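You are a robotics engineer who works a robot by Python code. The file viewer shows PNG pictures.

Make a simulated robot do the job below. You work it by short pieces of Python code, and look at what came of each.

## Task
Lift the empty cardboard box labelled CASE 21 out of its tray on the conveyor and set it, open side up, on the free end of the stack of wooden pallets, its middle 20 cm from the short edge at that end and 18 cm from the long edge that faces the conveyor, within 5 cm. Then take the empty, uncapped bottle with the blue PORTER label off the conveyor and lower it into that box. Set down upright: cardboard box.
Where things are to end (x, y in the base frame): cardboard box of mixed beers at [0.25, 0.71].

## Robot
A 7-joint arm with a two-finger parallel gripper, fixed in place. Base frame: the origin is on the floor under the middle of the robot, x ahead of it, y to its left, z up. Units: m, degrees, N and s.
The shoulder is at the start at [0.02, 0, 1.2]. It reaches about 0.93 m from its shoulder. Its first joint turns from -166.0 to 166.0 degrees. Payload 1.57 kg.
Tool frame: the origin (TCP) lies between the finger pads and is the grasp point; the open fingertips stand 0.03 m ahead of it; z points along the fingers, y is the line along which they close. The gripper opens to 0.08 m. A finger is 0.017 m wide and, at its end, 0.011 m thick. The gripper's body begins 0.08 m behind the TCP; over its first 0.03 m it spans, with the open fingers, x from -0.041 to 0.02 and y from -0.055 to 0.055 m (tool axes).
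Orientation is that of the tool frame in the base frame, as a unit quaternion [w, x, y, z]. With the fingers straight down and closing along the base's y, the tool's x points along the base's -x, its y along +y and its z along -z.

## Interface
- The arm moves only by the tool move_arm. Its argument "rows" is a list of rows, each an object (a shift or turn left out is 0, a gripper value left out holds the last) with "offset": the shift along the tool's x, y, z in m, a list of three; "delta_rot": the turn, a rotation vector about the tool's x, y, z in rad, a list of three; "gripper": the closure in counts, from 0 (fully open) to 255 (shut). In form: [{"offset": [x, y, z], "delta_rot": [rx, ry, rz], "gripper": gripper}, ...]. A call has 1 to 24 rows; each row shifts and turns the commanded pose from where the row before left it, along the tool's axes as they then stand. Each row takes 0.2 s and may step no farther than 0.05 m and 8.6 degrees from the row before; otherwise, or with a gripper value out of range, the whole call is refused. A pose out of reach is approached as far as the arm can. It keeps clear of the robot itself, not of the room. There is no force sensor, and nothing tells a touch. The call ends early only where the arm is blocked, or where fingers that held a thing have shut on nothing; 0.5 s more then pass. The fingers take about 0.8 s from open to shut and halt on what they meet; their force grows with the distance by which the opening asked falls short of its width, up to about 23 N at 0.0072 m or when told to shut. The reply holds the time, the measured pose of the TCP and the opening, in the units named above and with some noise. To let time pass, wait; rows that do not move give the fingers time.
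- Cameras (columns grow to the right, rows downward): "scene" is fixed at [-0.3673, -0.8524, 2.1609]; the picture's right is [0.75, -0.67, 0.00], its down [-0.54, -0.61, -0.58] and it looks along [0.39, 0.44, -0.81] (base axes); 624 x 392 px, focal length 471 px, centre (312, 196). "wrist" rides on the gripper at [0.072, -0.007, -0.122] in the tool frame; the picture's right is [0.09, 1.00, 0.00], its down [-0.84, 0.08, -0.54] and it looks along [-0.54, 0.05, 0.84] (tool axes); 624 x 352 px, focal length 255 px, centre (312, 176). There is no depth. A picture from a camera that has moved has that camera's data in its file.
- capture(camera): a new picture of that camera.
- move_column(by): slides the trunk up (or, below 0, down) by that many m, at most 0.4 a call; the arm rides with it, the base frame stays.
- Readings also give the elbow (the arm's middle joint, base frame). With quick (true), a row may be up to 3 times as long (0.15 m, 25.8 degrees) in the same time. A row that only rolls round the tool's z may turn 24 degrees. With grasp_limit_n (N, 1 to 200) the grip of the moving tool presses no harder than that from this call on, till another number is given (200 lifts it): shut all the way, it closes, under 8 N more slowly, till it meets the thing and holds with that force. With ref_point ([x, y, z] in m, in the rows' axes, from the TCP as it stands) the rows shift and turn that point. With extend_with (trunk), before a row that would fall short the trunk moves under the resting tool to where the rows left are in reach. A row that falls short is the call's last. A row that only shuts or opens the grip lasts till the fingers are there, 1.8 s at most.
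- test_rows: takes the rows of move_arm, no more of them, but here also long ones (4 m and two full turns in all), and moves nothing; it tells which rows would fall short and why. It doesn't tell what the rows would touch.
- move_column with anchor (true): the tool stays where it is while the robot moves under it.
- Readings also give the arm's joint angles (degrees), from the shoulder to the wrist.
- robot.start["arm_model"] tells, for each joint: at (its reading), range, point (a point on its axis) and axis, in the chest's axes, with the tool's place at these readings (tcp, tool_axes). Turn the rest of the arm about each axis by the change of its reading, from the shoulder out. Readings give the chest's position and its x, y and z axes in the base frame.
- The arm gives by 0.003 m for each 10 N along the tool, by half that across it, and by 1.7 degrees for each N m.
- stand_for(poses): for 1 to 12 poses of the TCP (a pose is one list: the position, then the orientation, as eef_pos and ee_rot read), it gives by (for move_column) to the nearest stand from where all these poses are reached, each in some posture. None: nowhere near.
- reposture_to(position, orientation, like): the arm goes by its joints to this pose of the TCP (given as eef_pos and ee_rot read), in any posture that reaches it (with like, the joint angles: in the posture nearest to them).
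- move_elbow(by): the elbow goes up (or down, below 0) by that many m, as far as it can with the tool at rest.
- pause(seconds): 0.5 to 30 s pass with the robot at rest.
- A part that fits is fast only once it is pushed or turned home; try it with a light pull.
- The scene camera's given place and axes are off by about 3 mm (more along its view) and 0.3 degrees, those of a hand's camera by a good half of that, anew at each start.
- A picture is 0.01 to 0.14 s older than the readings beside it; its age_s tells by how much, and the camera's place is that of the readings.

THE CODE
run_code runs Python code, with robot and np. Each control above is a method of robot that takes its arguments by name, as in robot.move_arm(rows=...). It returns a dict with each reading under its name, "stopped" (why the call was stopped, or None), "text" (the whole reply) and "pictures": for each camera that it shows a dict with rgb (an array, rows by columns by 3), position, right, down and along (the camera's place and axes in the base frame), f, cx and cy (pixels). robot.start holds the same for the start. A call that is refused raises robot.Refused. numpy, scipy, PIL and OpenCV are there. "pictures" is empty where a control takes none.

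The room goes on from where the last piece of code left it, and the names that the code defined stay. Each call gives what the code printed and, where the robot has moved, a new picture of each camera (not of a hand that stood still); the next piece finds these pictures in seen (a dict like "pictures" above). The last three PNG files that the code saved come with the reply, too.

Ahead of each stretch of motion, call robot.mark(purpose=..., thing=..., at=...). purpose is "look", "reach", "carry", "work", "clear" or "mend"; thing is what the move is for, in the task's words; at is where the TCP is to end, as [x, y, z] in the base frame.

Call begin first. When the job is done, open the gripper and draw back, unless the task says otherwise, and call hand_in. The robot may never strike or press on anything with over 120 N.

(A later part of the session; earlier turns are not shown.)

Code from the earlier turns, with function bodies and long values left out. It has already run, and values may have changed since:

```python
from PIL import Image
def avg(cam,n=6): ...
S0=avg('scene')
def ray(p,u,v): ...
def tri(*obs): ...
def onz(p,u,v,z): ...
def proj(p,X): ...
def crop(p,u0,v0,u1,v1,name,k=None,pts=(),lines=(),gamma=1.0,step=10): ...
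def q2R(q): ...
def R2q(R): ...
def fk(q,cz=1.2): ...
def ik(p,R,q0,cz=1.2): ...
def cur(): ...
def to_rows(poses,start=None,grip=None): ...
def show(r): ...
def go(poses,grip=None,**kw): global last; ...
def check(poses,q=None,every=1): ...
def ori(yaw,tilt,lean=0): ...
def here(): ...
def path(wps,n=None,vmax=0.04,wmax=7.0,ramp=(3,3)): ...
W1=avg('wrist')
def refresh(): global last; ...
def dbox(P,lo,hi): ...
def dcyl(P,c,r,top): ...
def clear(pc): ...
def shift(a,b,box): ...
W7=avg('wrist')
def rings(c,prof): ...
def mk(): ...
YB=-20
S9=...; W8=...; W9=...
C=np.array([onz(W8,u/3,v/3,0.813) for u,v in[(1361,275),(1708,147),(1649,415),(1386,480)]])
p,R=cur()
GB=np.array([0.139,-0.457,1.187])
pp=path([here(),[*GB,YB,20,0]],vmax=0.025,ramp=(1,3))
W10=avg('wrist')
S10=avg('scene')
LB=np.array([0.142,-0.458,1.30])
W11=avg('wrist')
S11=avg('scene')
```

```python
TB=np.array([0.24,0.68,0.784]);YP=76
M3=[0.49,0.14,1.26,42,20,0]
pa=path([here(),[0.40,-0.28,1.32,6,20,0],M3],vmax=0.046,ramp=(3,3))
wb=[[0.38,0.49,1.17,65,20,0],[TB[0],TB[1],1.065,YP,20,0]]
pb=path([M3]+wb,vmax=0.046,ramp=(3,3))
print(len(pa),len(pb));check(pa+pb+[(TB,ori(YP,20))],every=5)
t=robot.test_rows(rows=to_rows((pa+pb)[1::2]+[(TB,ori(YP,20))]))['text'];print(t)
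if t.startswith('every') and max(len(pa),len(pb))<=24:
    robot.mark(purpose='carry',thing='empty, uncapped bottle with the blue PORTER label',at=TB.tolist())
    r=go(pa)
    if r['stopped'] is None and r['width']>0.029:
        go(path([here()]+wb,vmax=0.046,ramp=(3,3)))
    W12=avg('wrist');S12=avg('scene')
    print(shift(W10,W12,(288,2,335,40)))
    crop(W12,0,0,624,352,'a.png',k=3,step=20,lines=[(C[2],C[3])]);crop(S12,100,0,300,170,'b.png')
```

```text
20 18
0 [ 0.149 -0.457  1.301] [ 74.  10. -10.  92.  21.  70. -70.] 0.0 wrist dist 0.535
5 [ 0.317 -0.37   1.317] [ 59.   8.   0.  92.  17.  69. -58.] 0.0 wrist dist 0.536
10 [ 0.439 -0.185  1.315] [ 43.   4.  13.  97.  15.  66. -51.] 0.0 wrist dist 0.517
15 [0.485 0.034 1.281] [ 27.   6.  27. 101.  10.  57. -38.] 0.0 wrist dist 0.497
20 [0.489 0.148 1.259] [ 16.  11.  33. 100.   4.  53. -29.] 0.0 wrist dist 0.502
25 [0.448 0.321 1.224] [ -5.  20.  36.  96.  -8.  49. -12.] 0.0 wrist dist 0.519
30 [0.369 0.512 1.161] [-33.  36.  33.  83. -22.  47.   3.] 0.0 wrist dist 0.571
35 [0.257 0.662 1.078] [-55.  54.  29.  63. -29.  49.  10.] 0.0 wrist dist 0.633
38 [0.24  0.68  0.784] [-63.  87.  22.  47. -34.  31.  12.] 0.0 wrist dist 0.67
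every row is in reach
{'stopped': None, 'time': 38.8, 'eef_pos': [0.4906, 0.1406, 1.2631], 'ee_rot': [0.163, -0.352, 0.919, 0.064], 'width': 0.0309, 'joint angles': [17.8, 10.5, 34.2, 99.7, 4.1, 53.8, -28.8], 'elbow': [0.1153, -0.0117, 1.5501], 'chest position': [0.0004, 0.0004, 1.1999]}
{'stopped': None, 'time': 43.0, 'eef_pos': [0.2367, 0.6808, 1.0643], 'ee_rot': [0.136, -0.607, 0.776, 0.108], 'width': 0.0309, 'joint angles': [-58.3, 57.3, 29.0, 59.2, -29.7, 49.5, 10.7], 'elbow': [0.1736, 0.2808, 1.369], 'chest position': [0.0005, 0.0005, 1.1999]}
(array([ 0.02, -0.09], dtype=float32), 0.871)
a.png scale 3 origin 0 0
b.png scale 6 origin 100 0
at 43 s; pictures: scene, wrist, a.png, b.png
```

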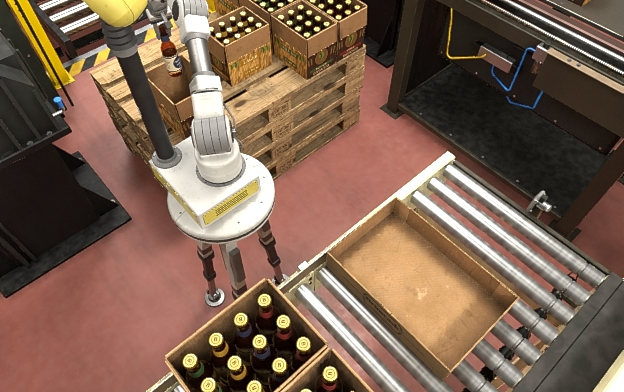

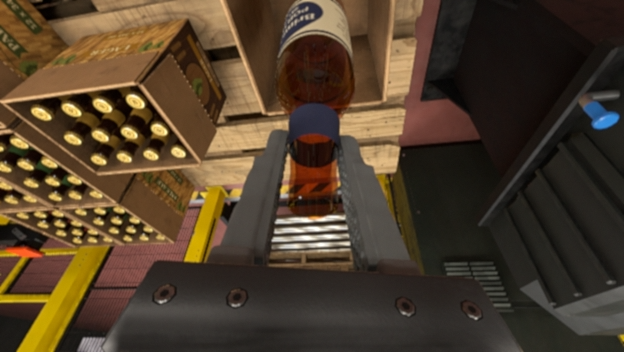

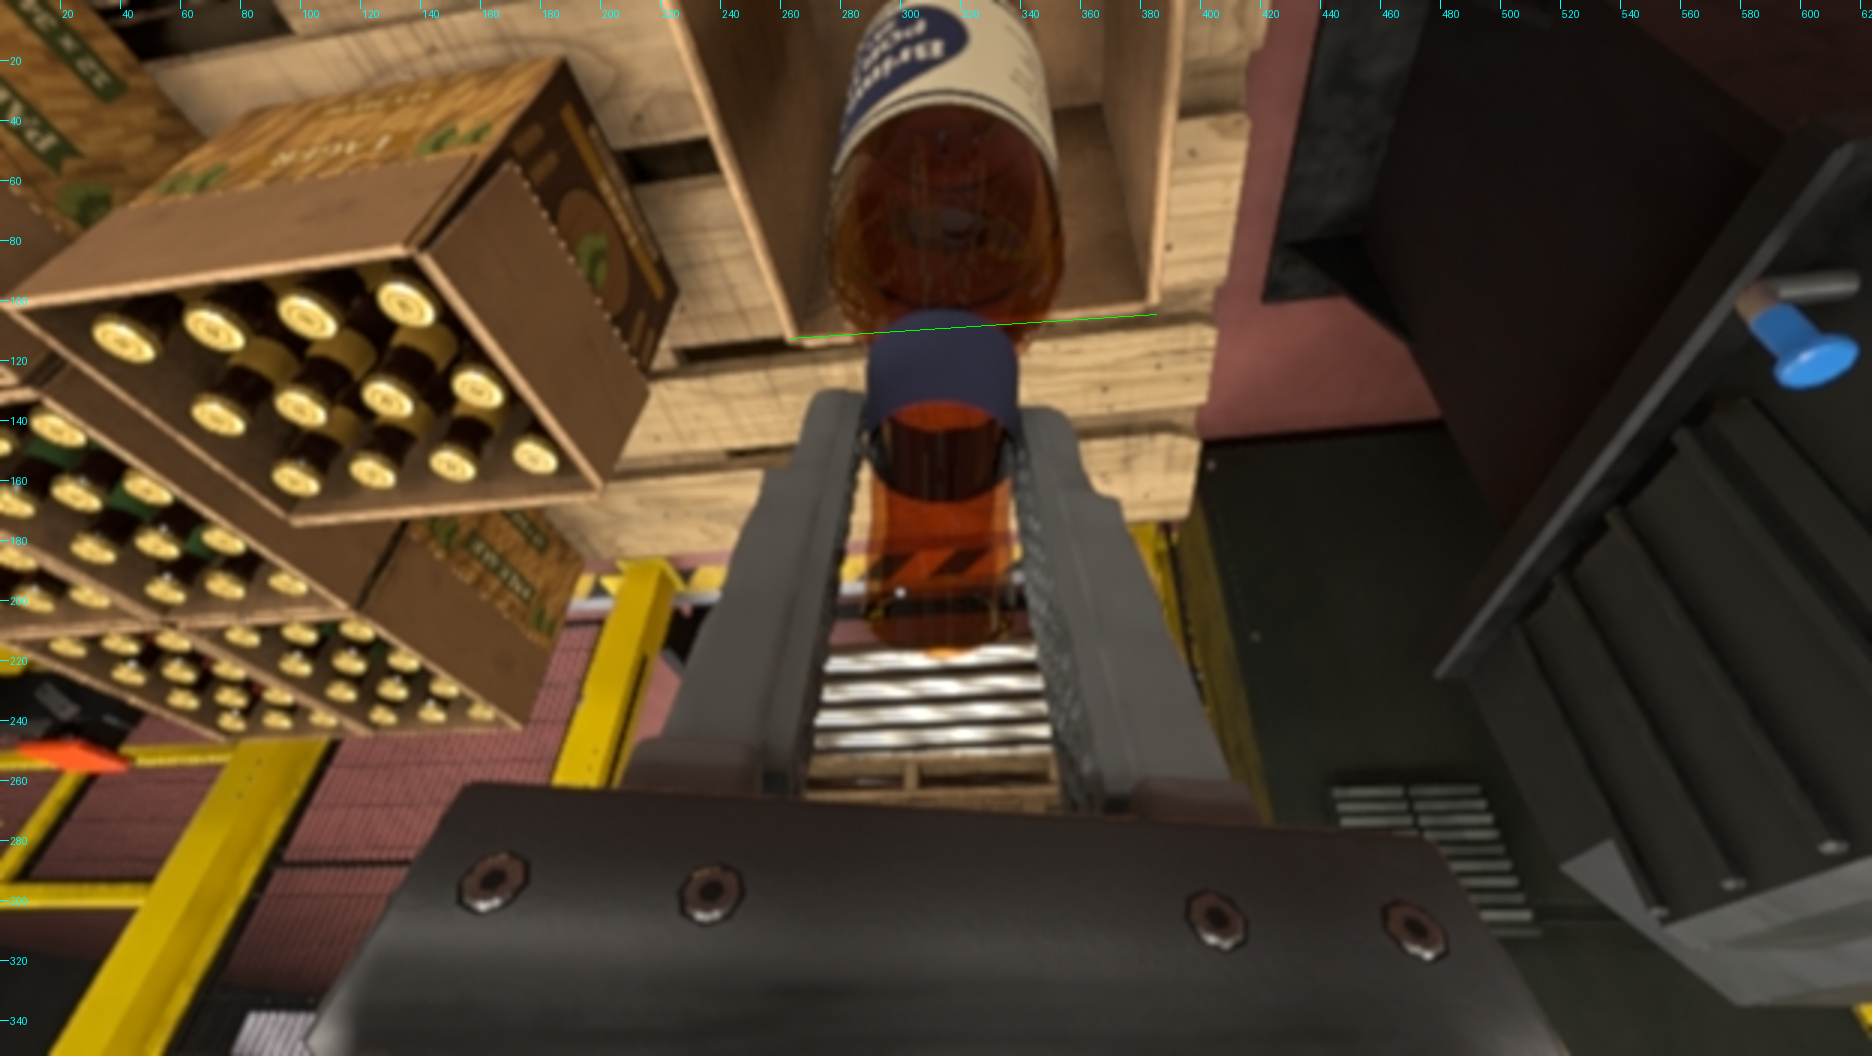

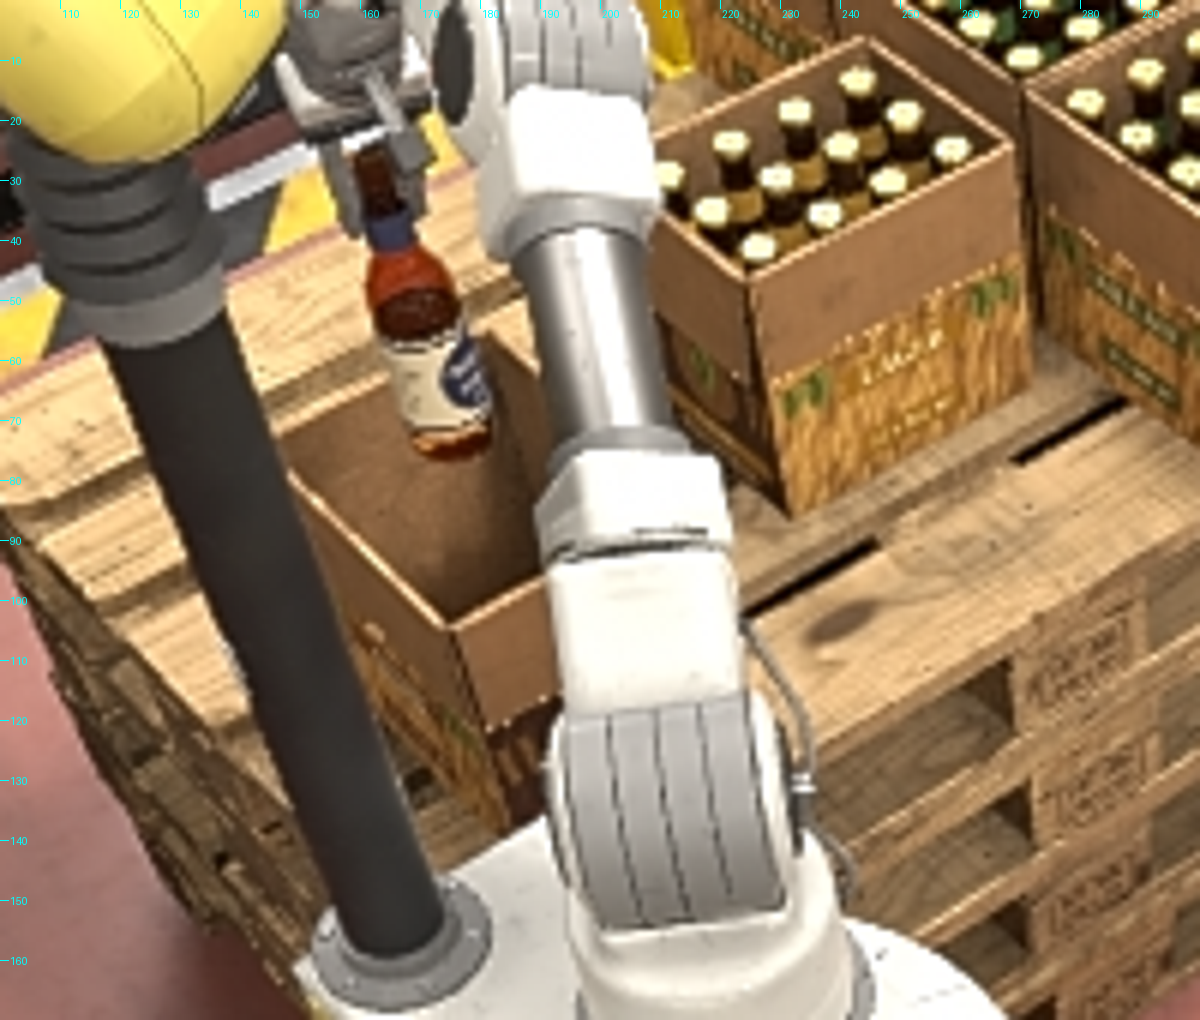

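```python
TB=np.array([0.239,0.681,0.7835])
robot.mark(purpose='carry',thing='empty, uncapped bottle with the blue PORTER label',at=TB.tolist())
go(path([here(),[*TB,YP,20,0]],vmax=0.032,ramp=(2,7)))
W13=avg('wrist');S13=avg('scene')
print(shift(W12,W13,(288,2,335,40)),np.round(here(),4))
print('inner floor corner',tri((W12,367,34.5),(W7,305.5,116.5),(W8,1522/3,256/3)))
crop(W13,0,0,624,352,'a.png',k=3,step=20);crop(S13,100,0,300,170,'b.png')
```

```text
{'stopped': None, 'time': 46.1, 'eef_pos': [0.2402, 0.6806, 0.7842], 'ee_rot': [0.136, -0.607, 0.776, 0.108], 'width': 0.0309, 'joint angles': [-62.5, 87.0, 23.1, 46.5, -35.4, 31.3, 11.9], 'elbow': [0.1746, 0.3285, 1.1864], 'chest position': [0.0004, 0.0005, 1.1997]}
(array([ 0.07, -0.59], dtype=float32), 0.902) [ 0.2402  0.6806  0.7842 76.0916 19.9937  0.1438]
inner floor corner (array([0.1581, 0.8341, 0.5851]), [0.0008, 0.0009, 0.0017])
a.png scale 3 origin 0 0
b.png scale 6 origin 100 0
at 46 s; pictures: scene, wrist, a.png, b.png
```

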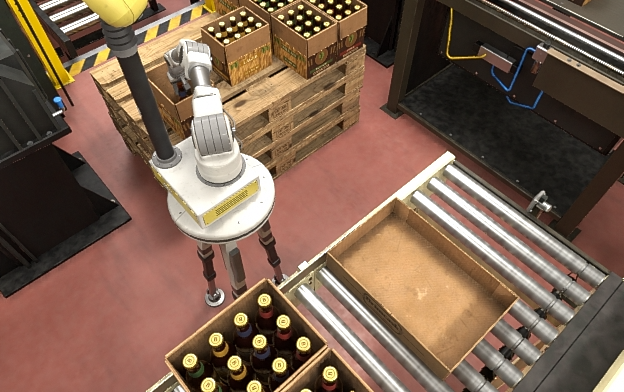

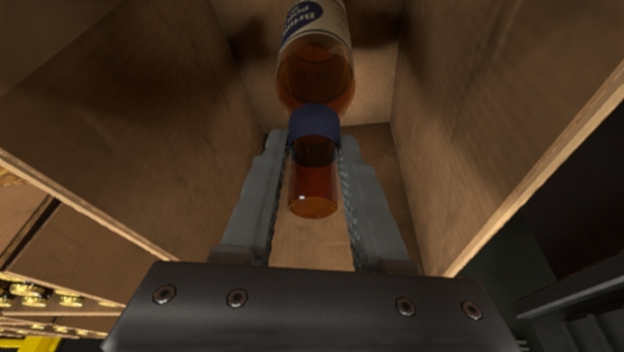

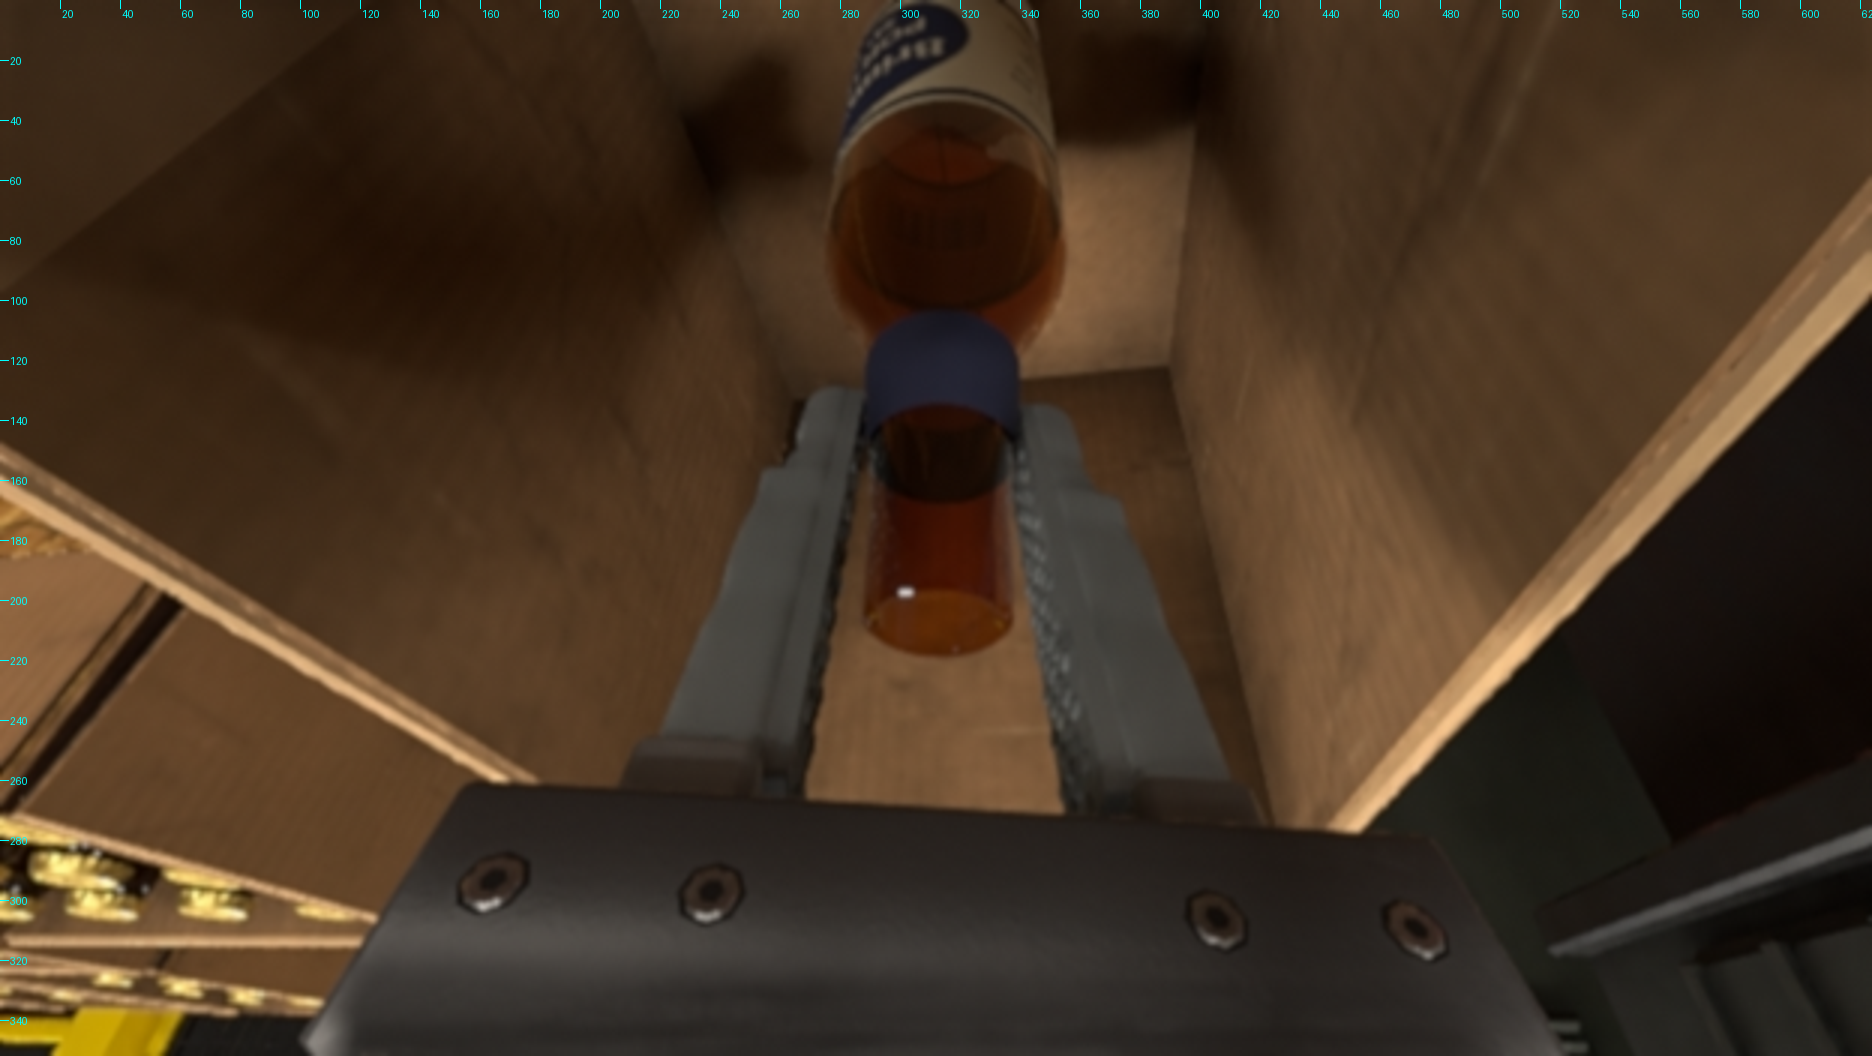

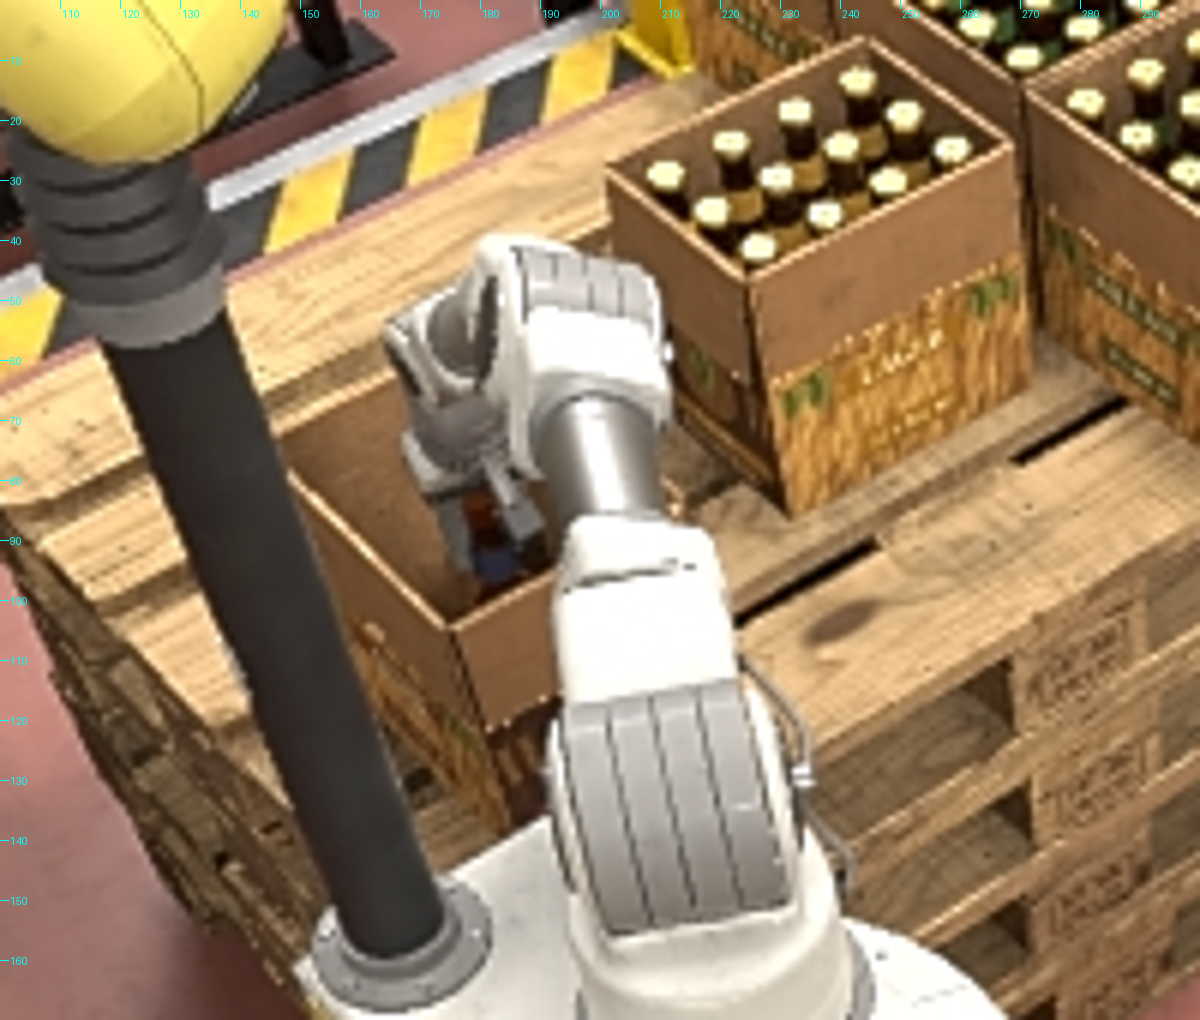

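```python
E=[0.213,0.57,0.99]
robot.mark(purpose='clear',thing='empty, uncapped bottle with the blue PORTER label',at=E)
last=robot.move_arm(rows=[{'gripper':0}]);show(last)
W14=robot.capture(camera='wrist')['pictures']['wrist'];sh=shift(W13,W14,(288,2,335,40));print(sh)
if sh is not None and np.abs(sh[0]).max()<6 and sh[1]>0.7:
    p,R=cur();m=p-0.09*R.apply([0,0,1])
    go(path([here(),[*m,YP,20,0],[*E,YP,20,0]],vmax=0.04,ramp=(3,3)))
W15=avg('wrist');S15=avg('scene')
crop(W15,0,0,624,352,'a.png',k=3,step=20,gamma=0.75,lines=rings([0.24,0.681],[(0.582,.03),(0.811,.013)]));crop(S15,0,0,624,392,'b.png',k=3,step=20)
d=np.abs(S15['rgb'].astype(int)-S0['rgb'].astype(int)).max(2);Image.fromarray(np.clip(d*3,0,255).astype(np.uint8)).resize((1248,784)).save('c.png')
```

```text
{'stopped': None, 'time': 46.9, 'eef_pos': [0.2404, 0.681, 0.7843], 'ee_rot': [0.137, -0.606, 0.776, 0.108], 'width': 0.0795, 'joint angles': [-62.5, 87.1, 23.1, 46.4, -35.3, 31.3, 11.8], 'elbow': [0.1746, 0.3285, 1.1864], 'chest position': [0.0004, 0.0004, 1.1997]}
(array([-0.81, -2.6 ], dtype=float32), 0.988)
{'stopped': None, 'time': 49.4, 'eef_pos': [0.2108, 0.5713, 0.9901], 'ee_rot': [0.136, -0.606, 0.776, 0.107], 'width': 0.0795, 'joint angles': [-54.1, 46.5, 23.6, 94.5, -35.0, 25.1, 21.8], 'elbow': [0.1751, 0.2382, 1.4229], 'chest position': [0.0005, 0.0005, 1.1985]}
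a.png scale 3 origin 0 0
b.png scale 3 origin 0 0
at 49 s; pictures: scene, wrist, a.png, b.png, c.png
```

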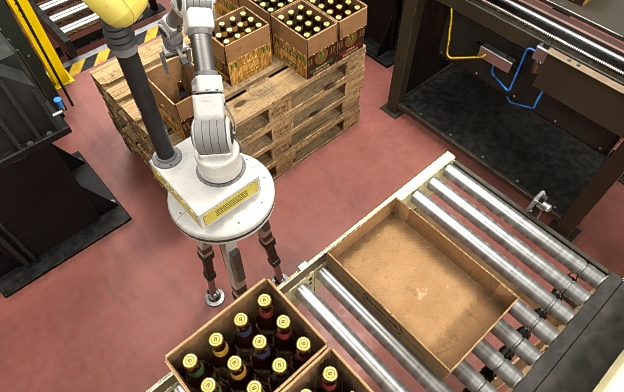

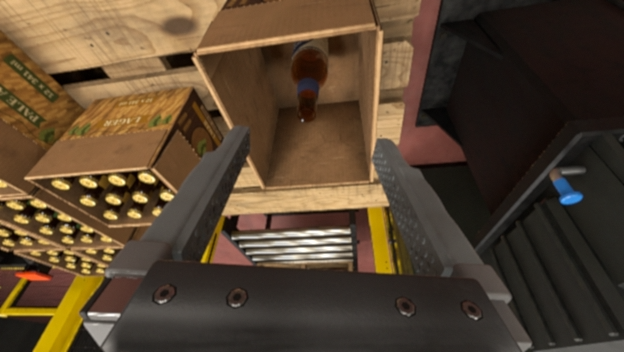

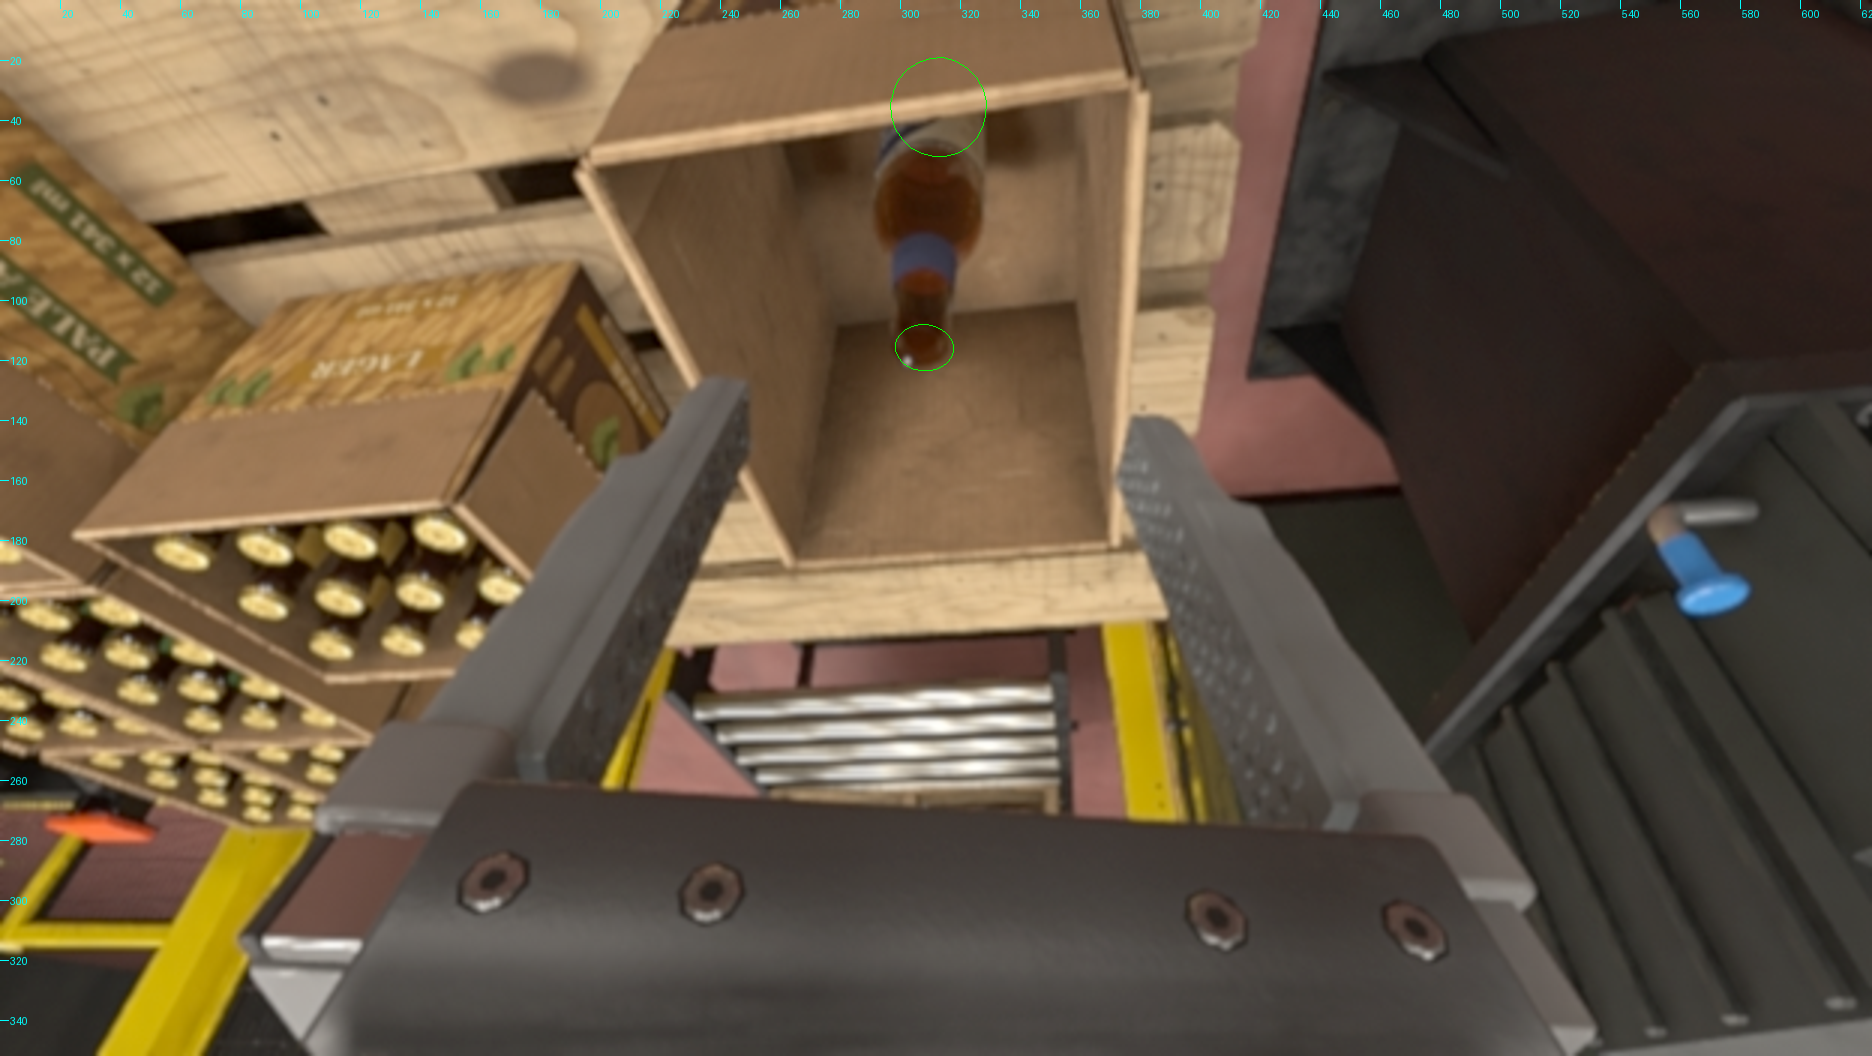

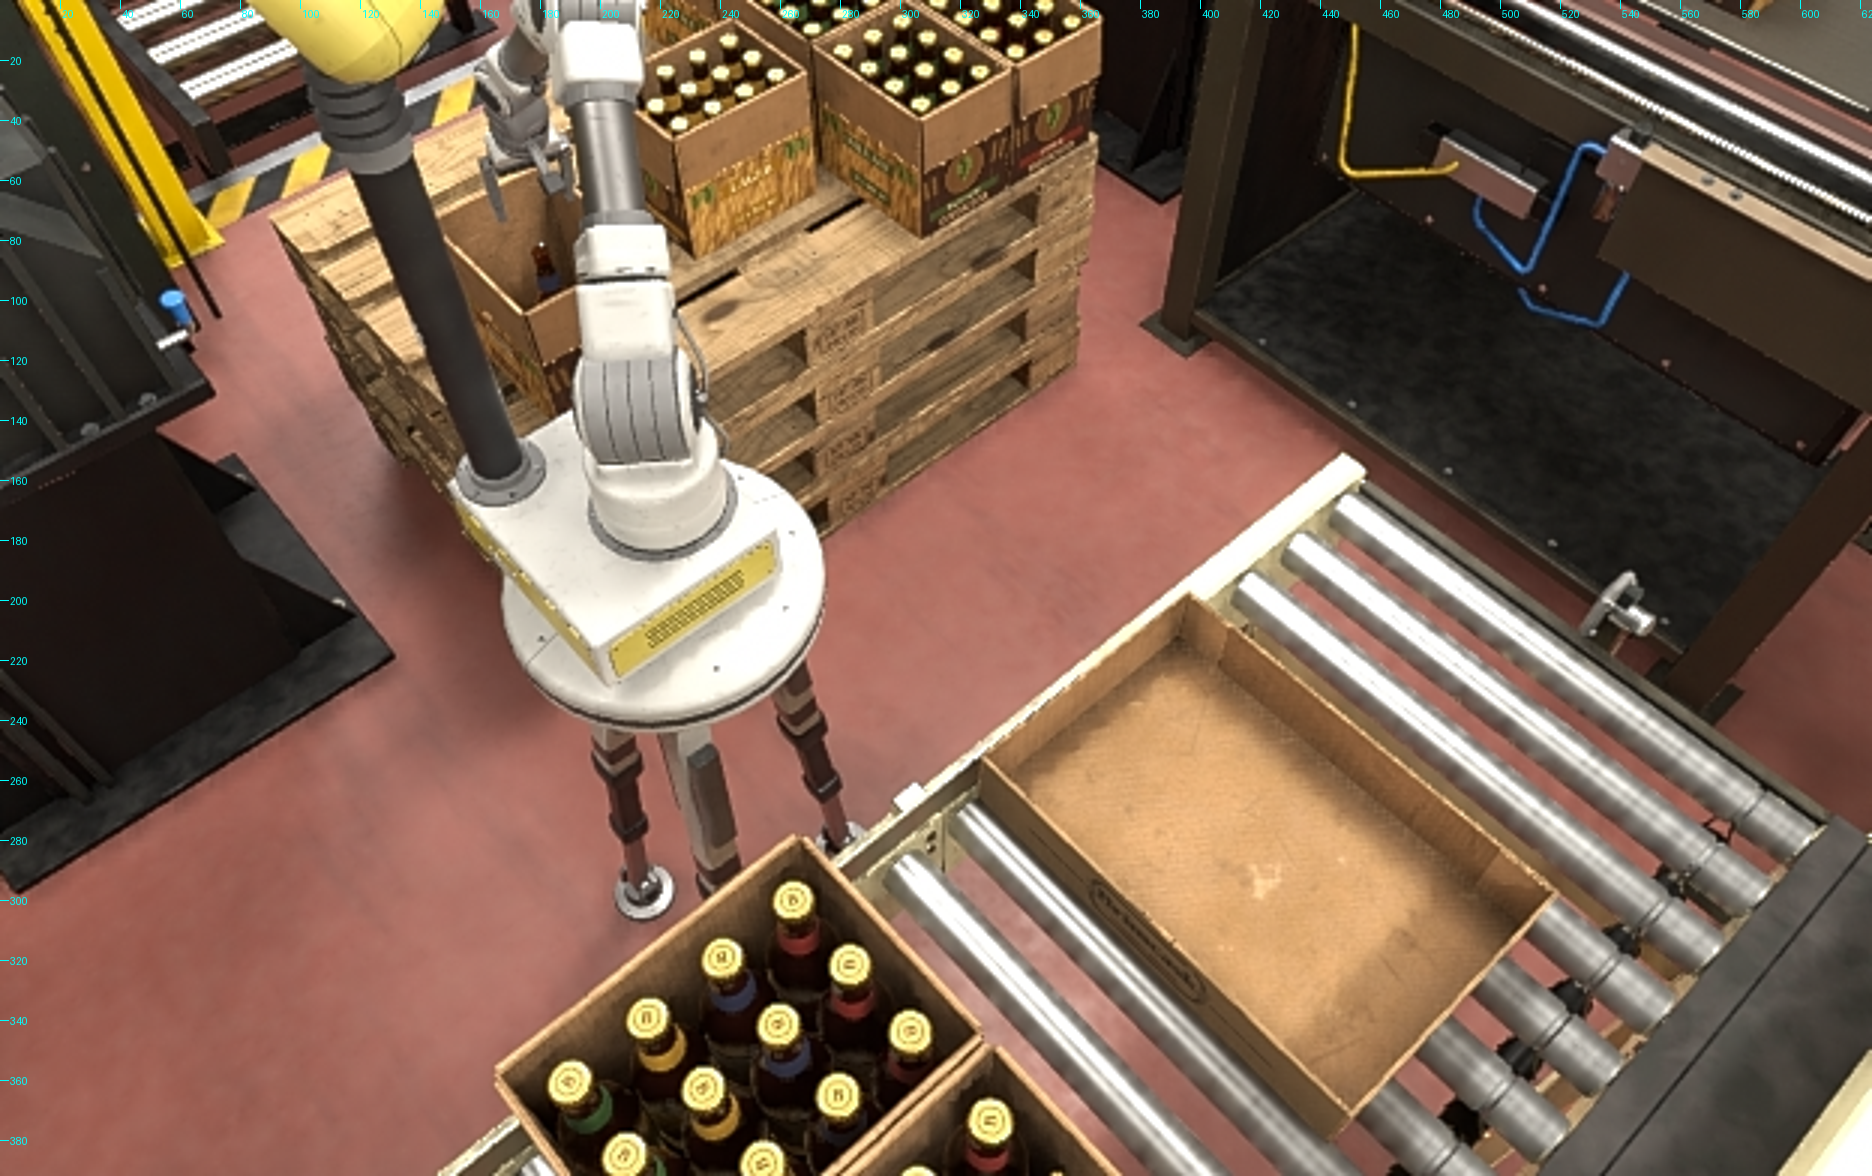

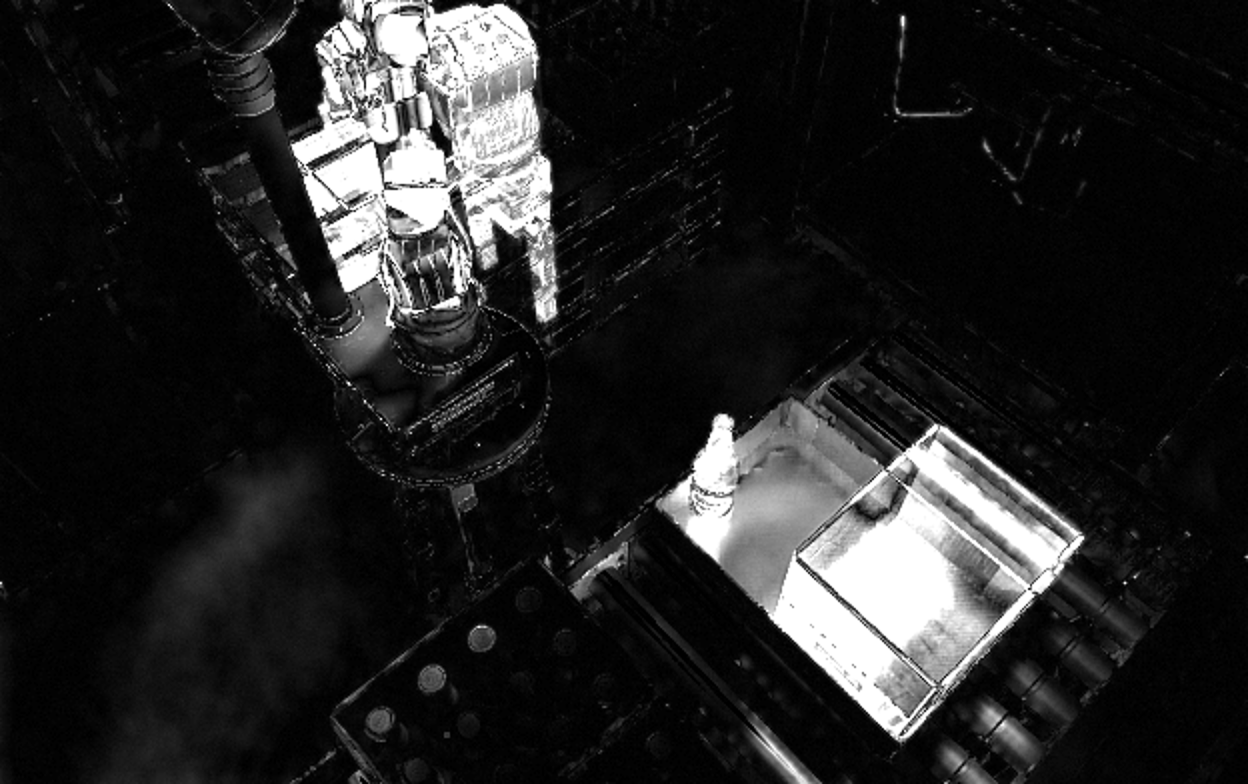

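```python
C2=np.array([onz(W15,u/3,v/3,0.813) for u,v in[(580,160),(1143,80),(1118,545),(790,566)]]);c=C2.mean(0);print(C2,c)
print('from short edge',c[0]-onz(W15,1240/3,150/3,0.576)[0],'from long edge',c[1]-0.53)
```

```text
[[0.348  0.578  0.813 ]
 [0.1502 0.5802 0.813 ]
 [0.1513 0.8392 0.813 ]
 [0.3526 0.8377 0.813 ]] [0.250525 0.708775 0.813   ]
from short edge 0.201125 from long edge 0.1787749999999999
at 49 s; pictures: none, as the robot has not moved
```

Request:
hand_in()

```text
Handed in.
```

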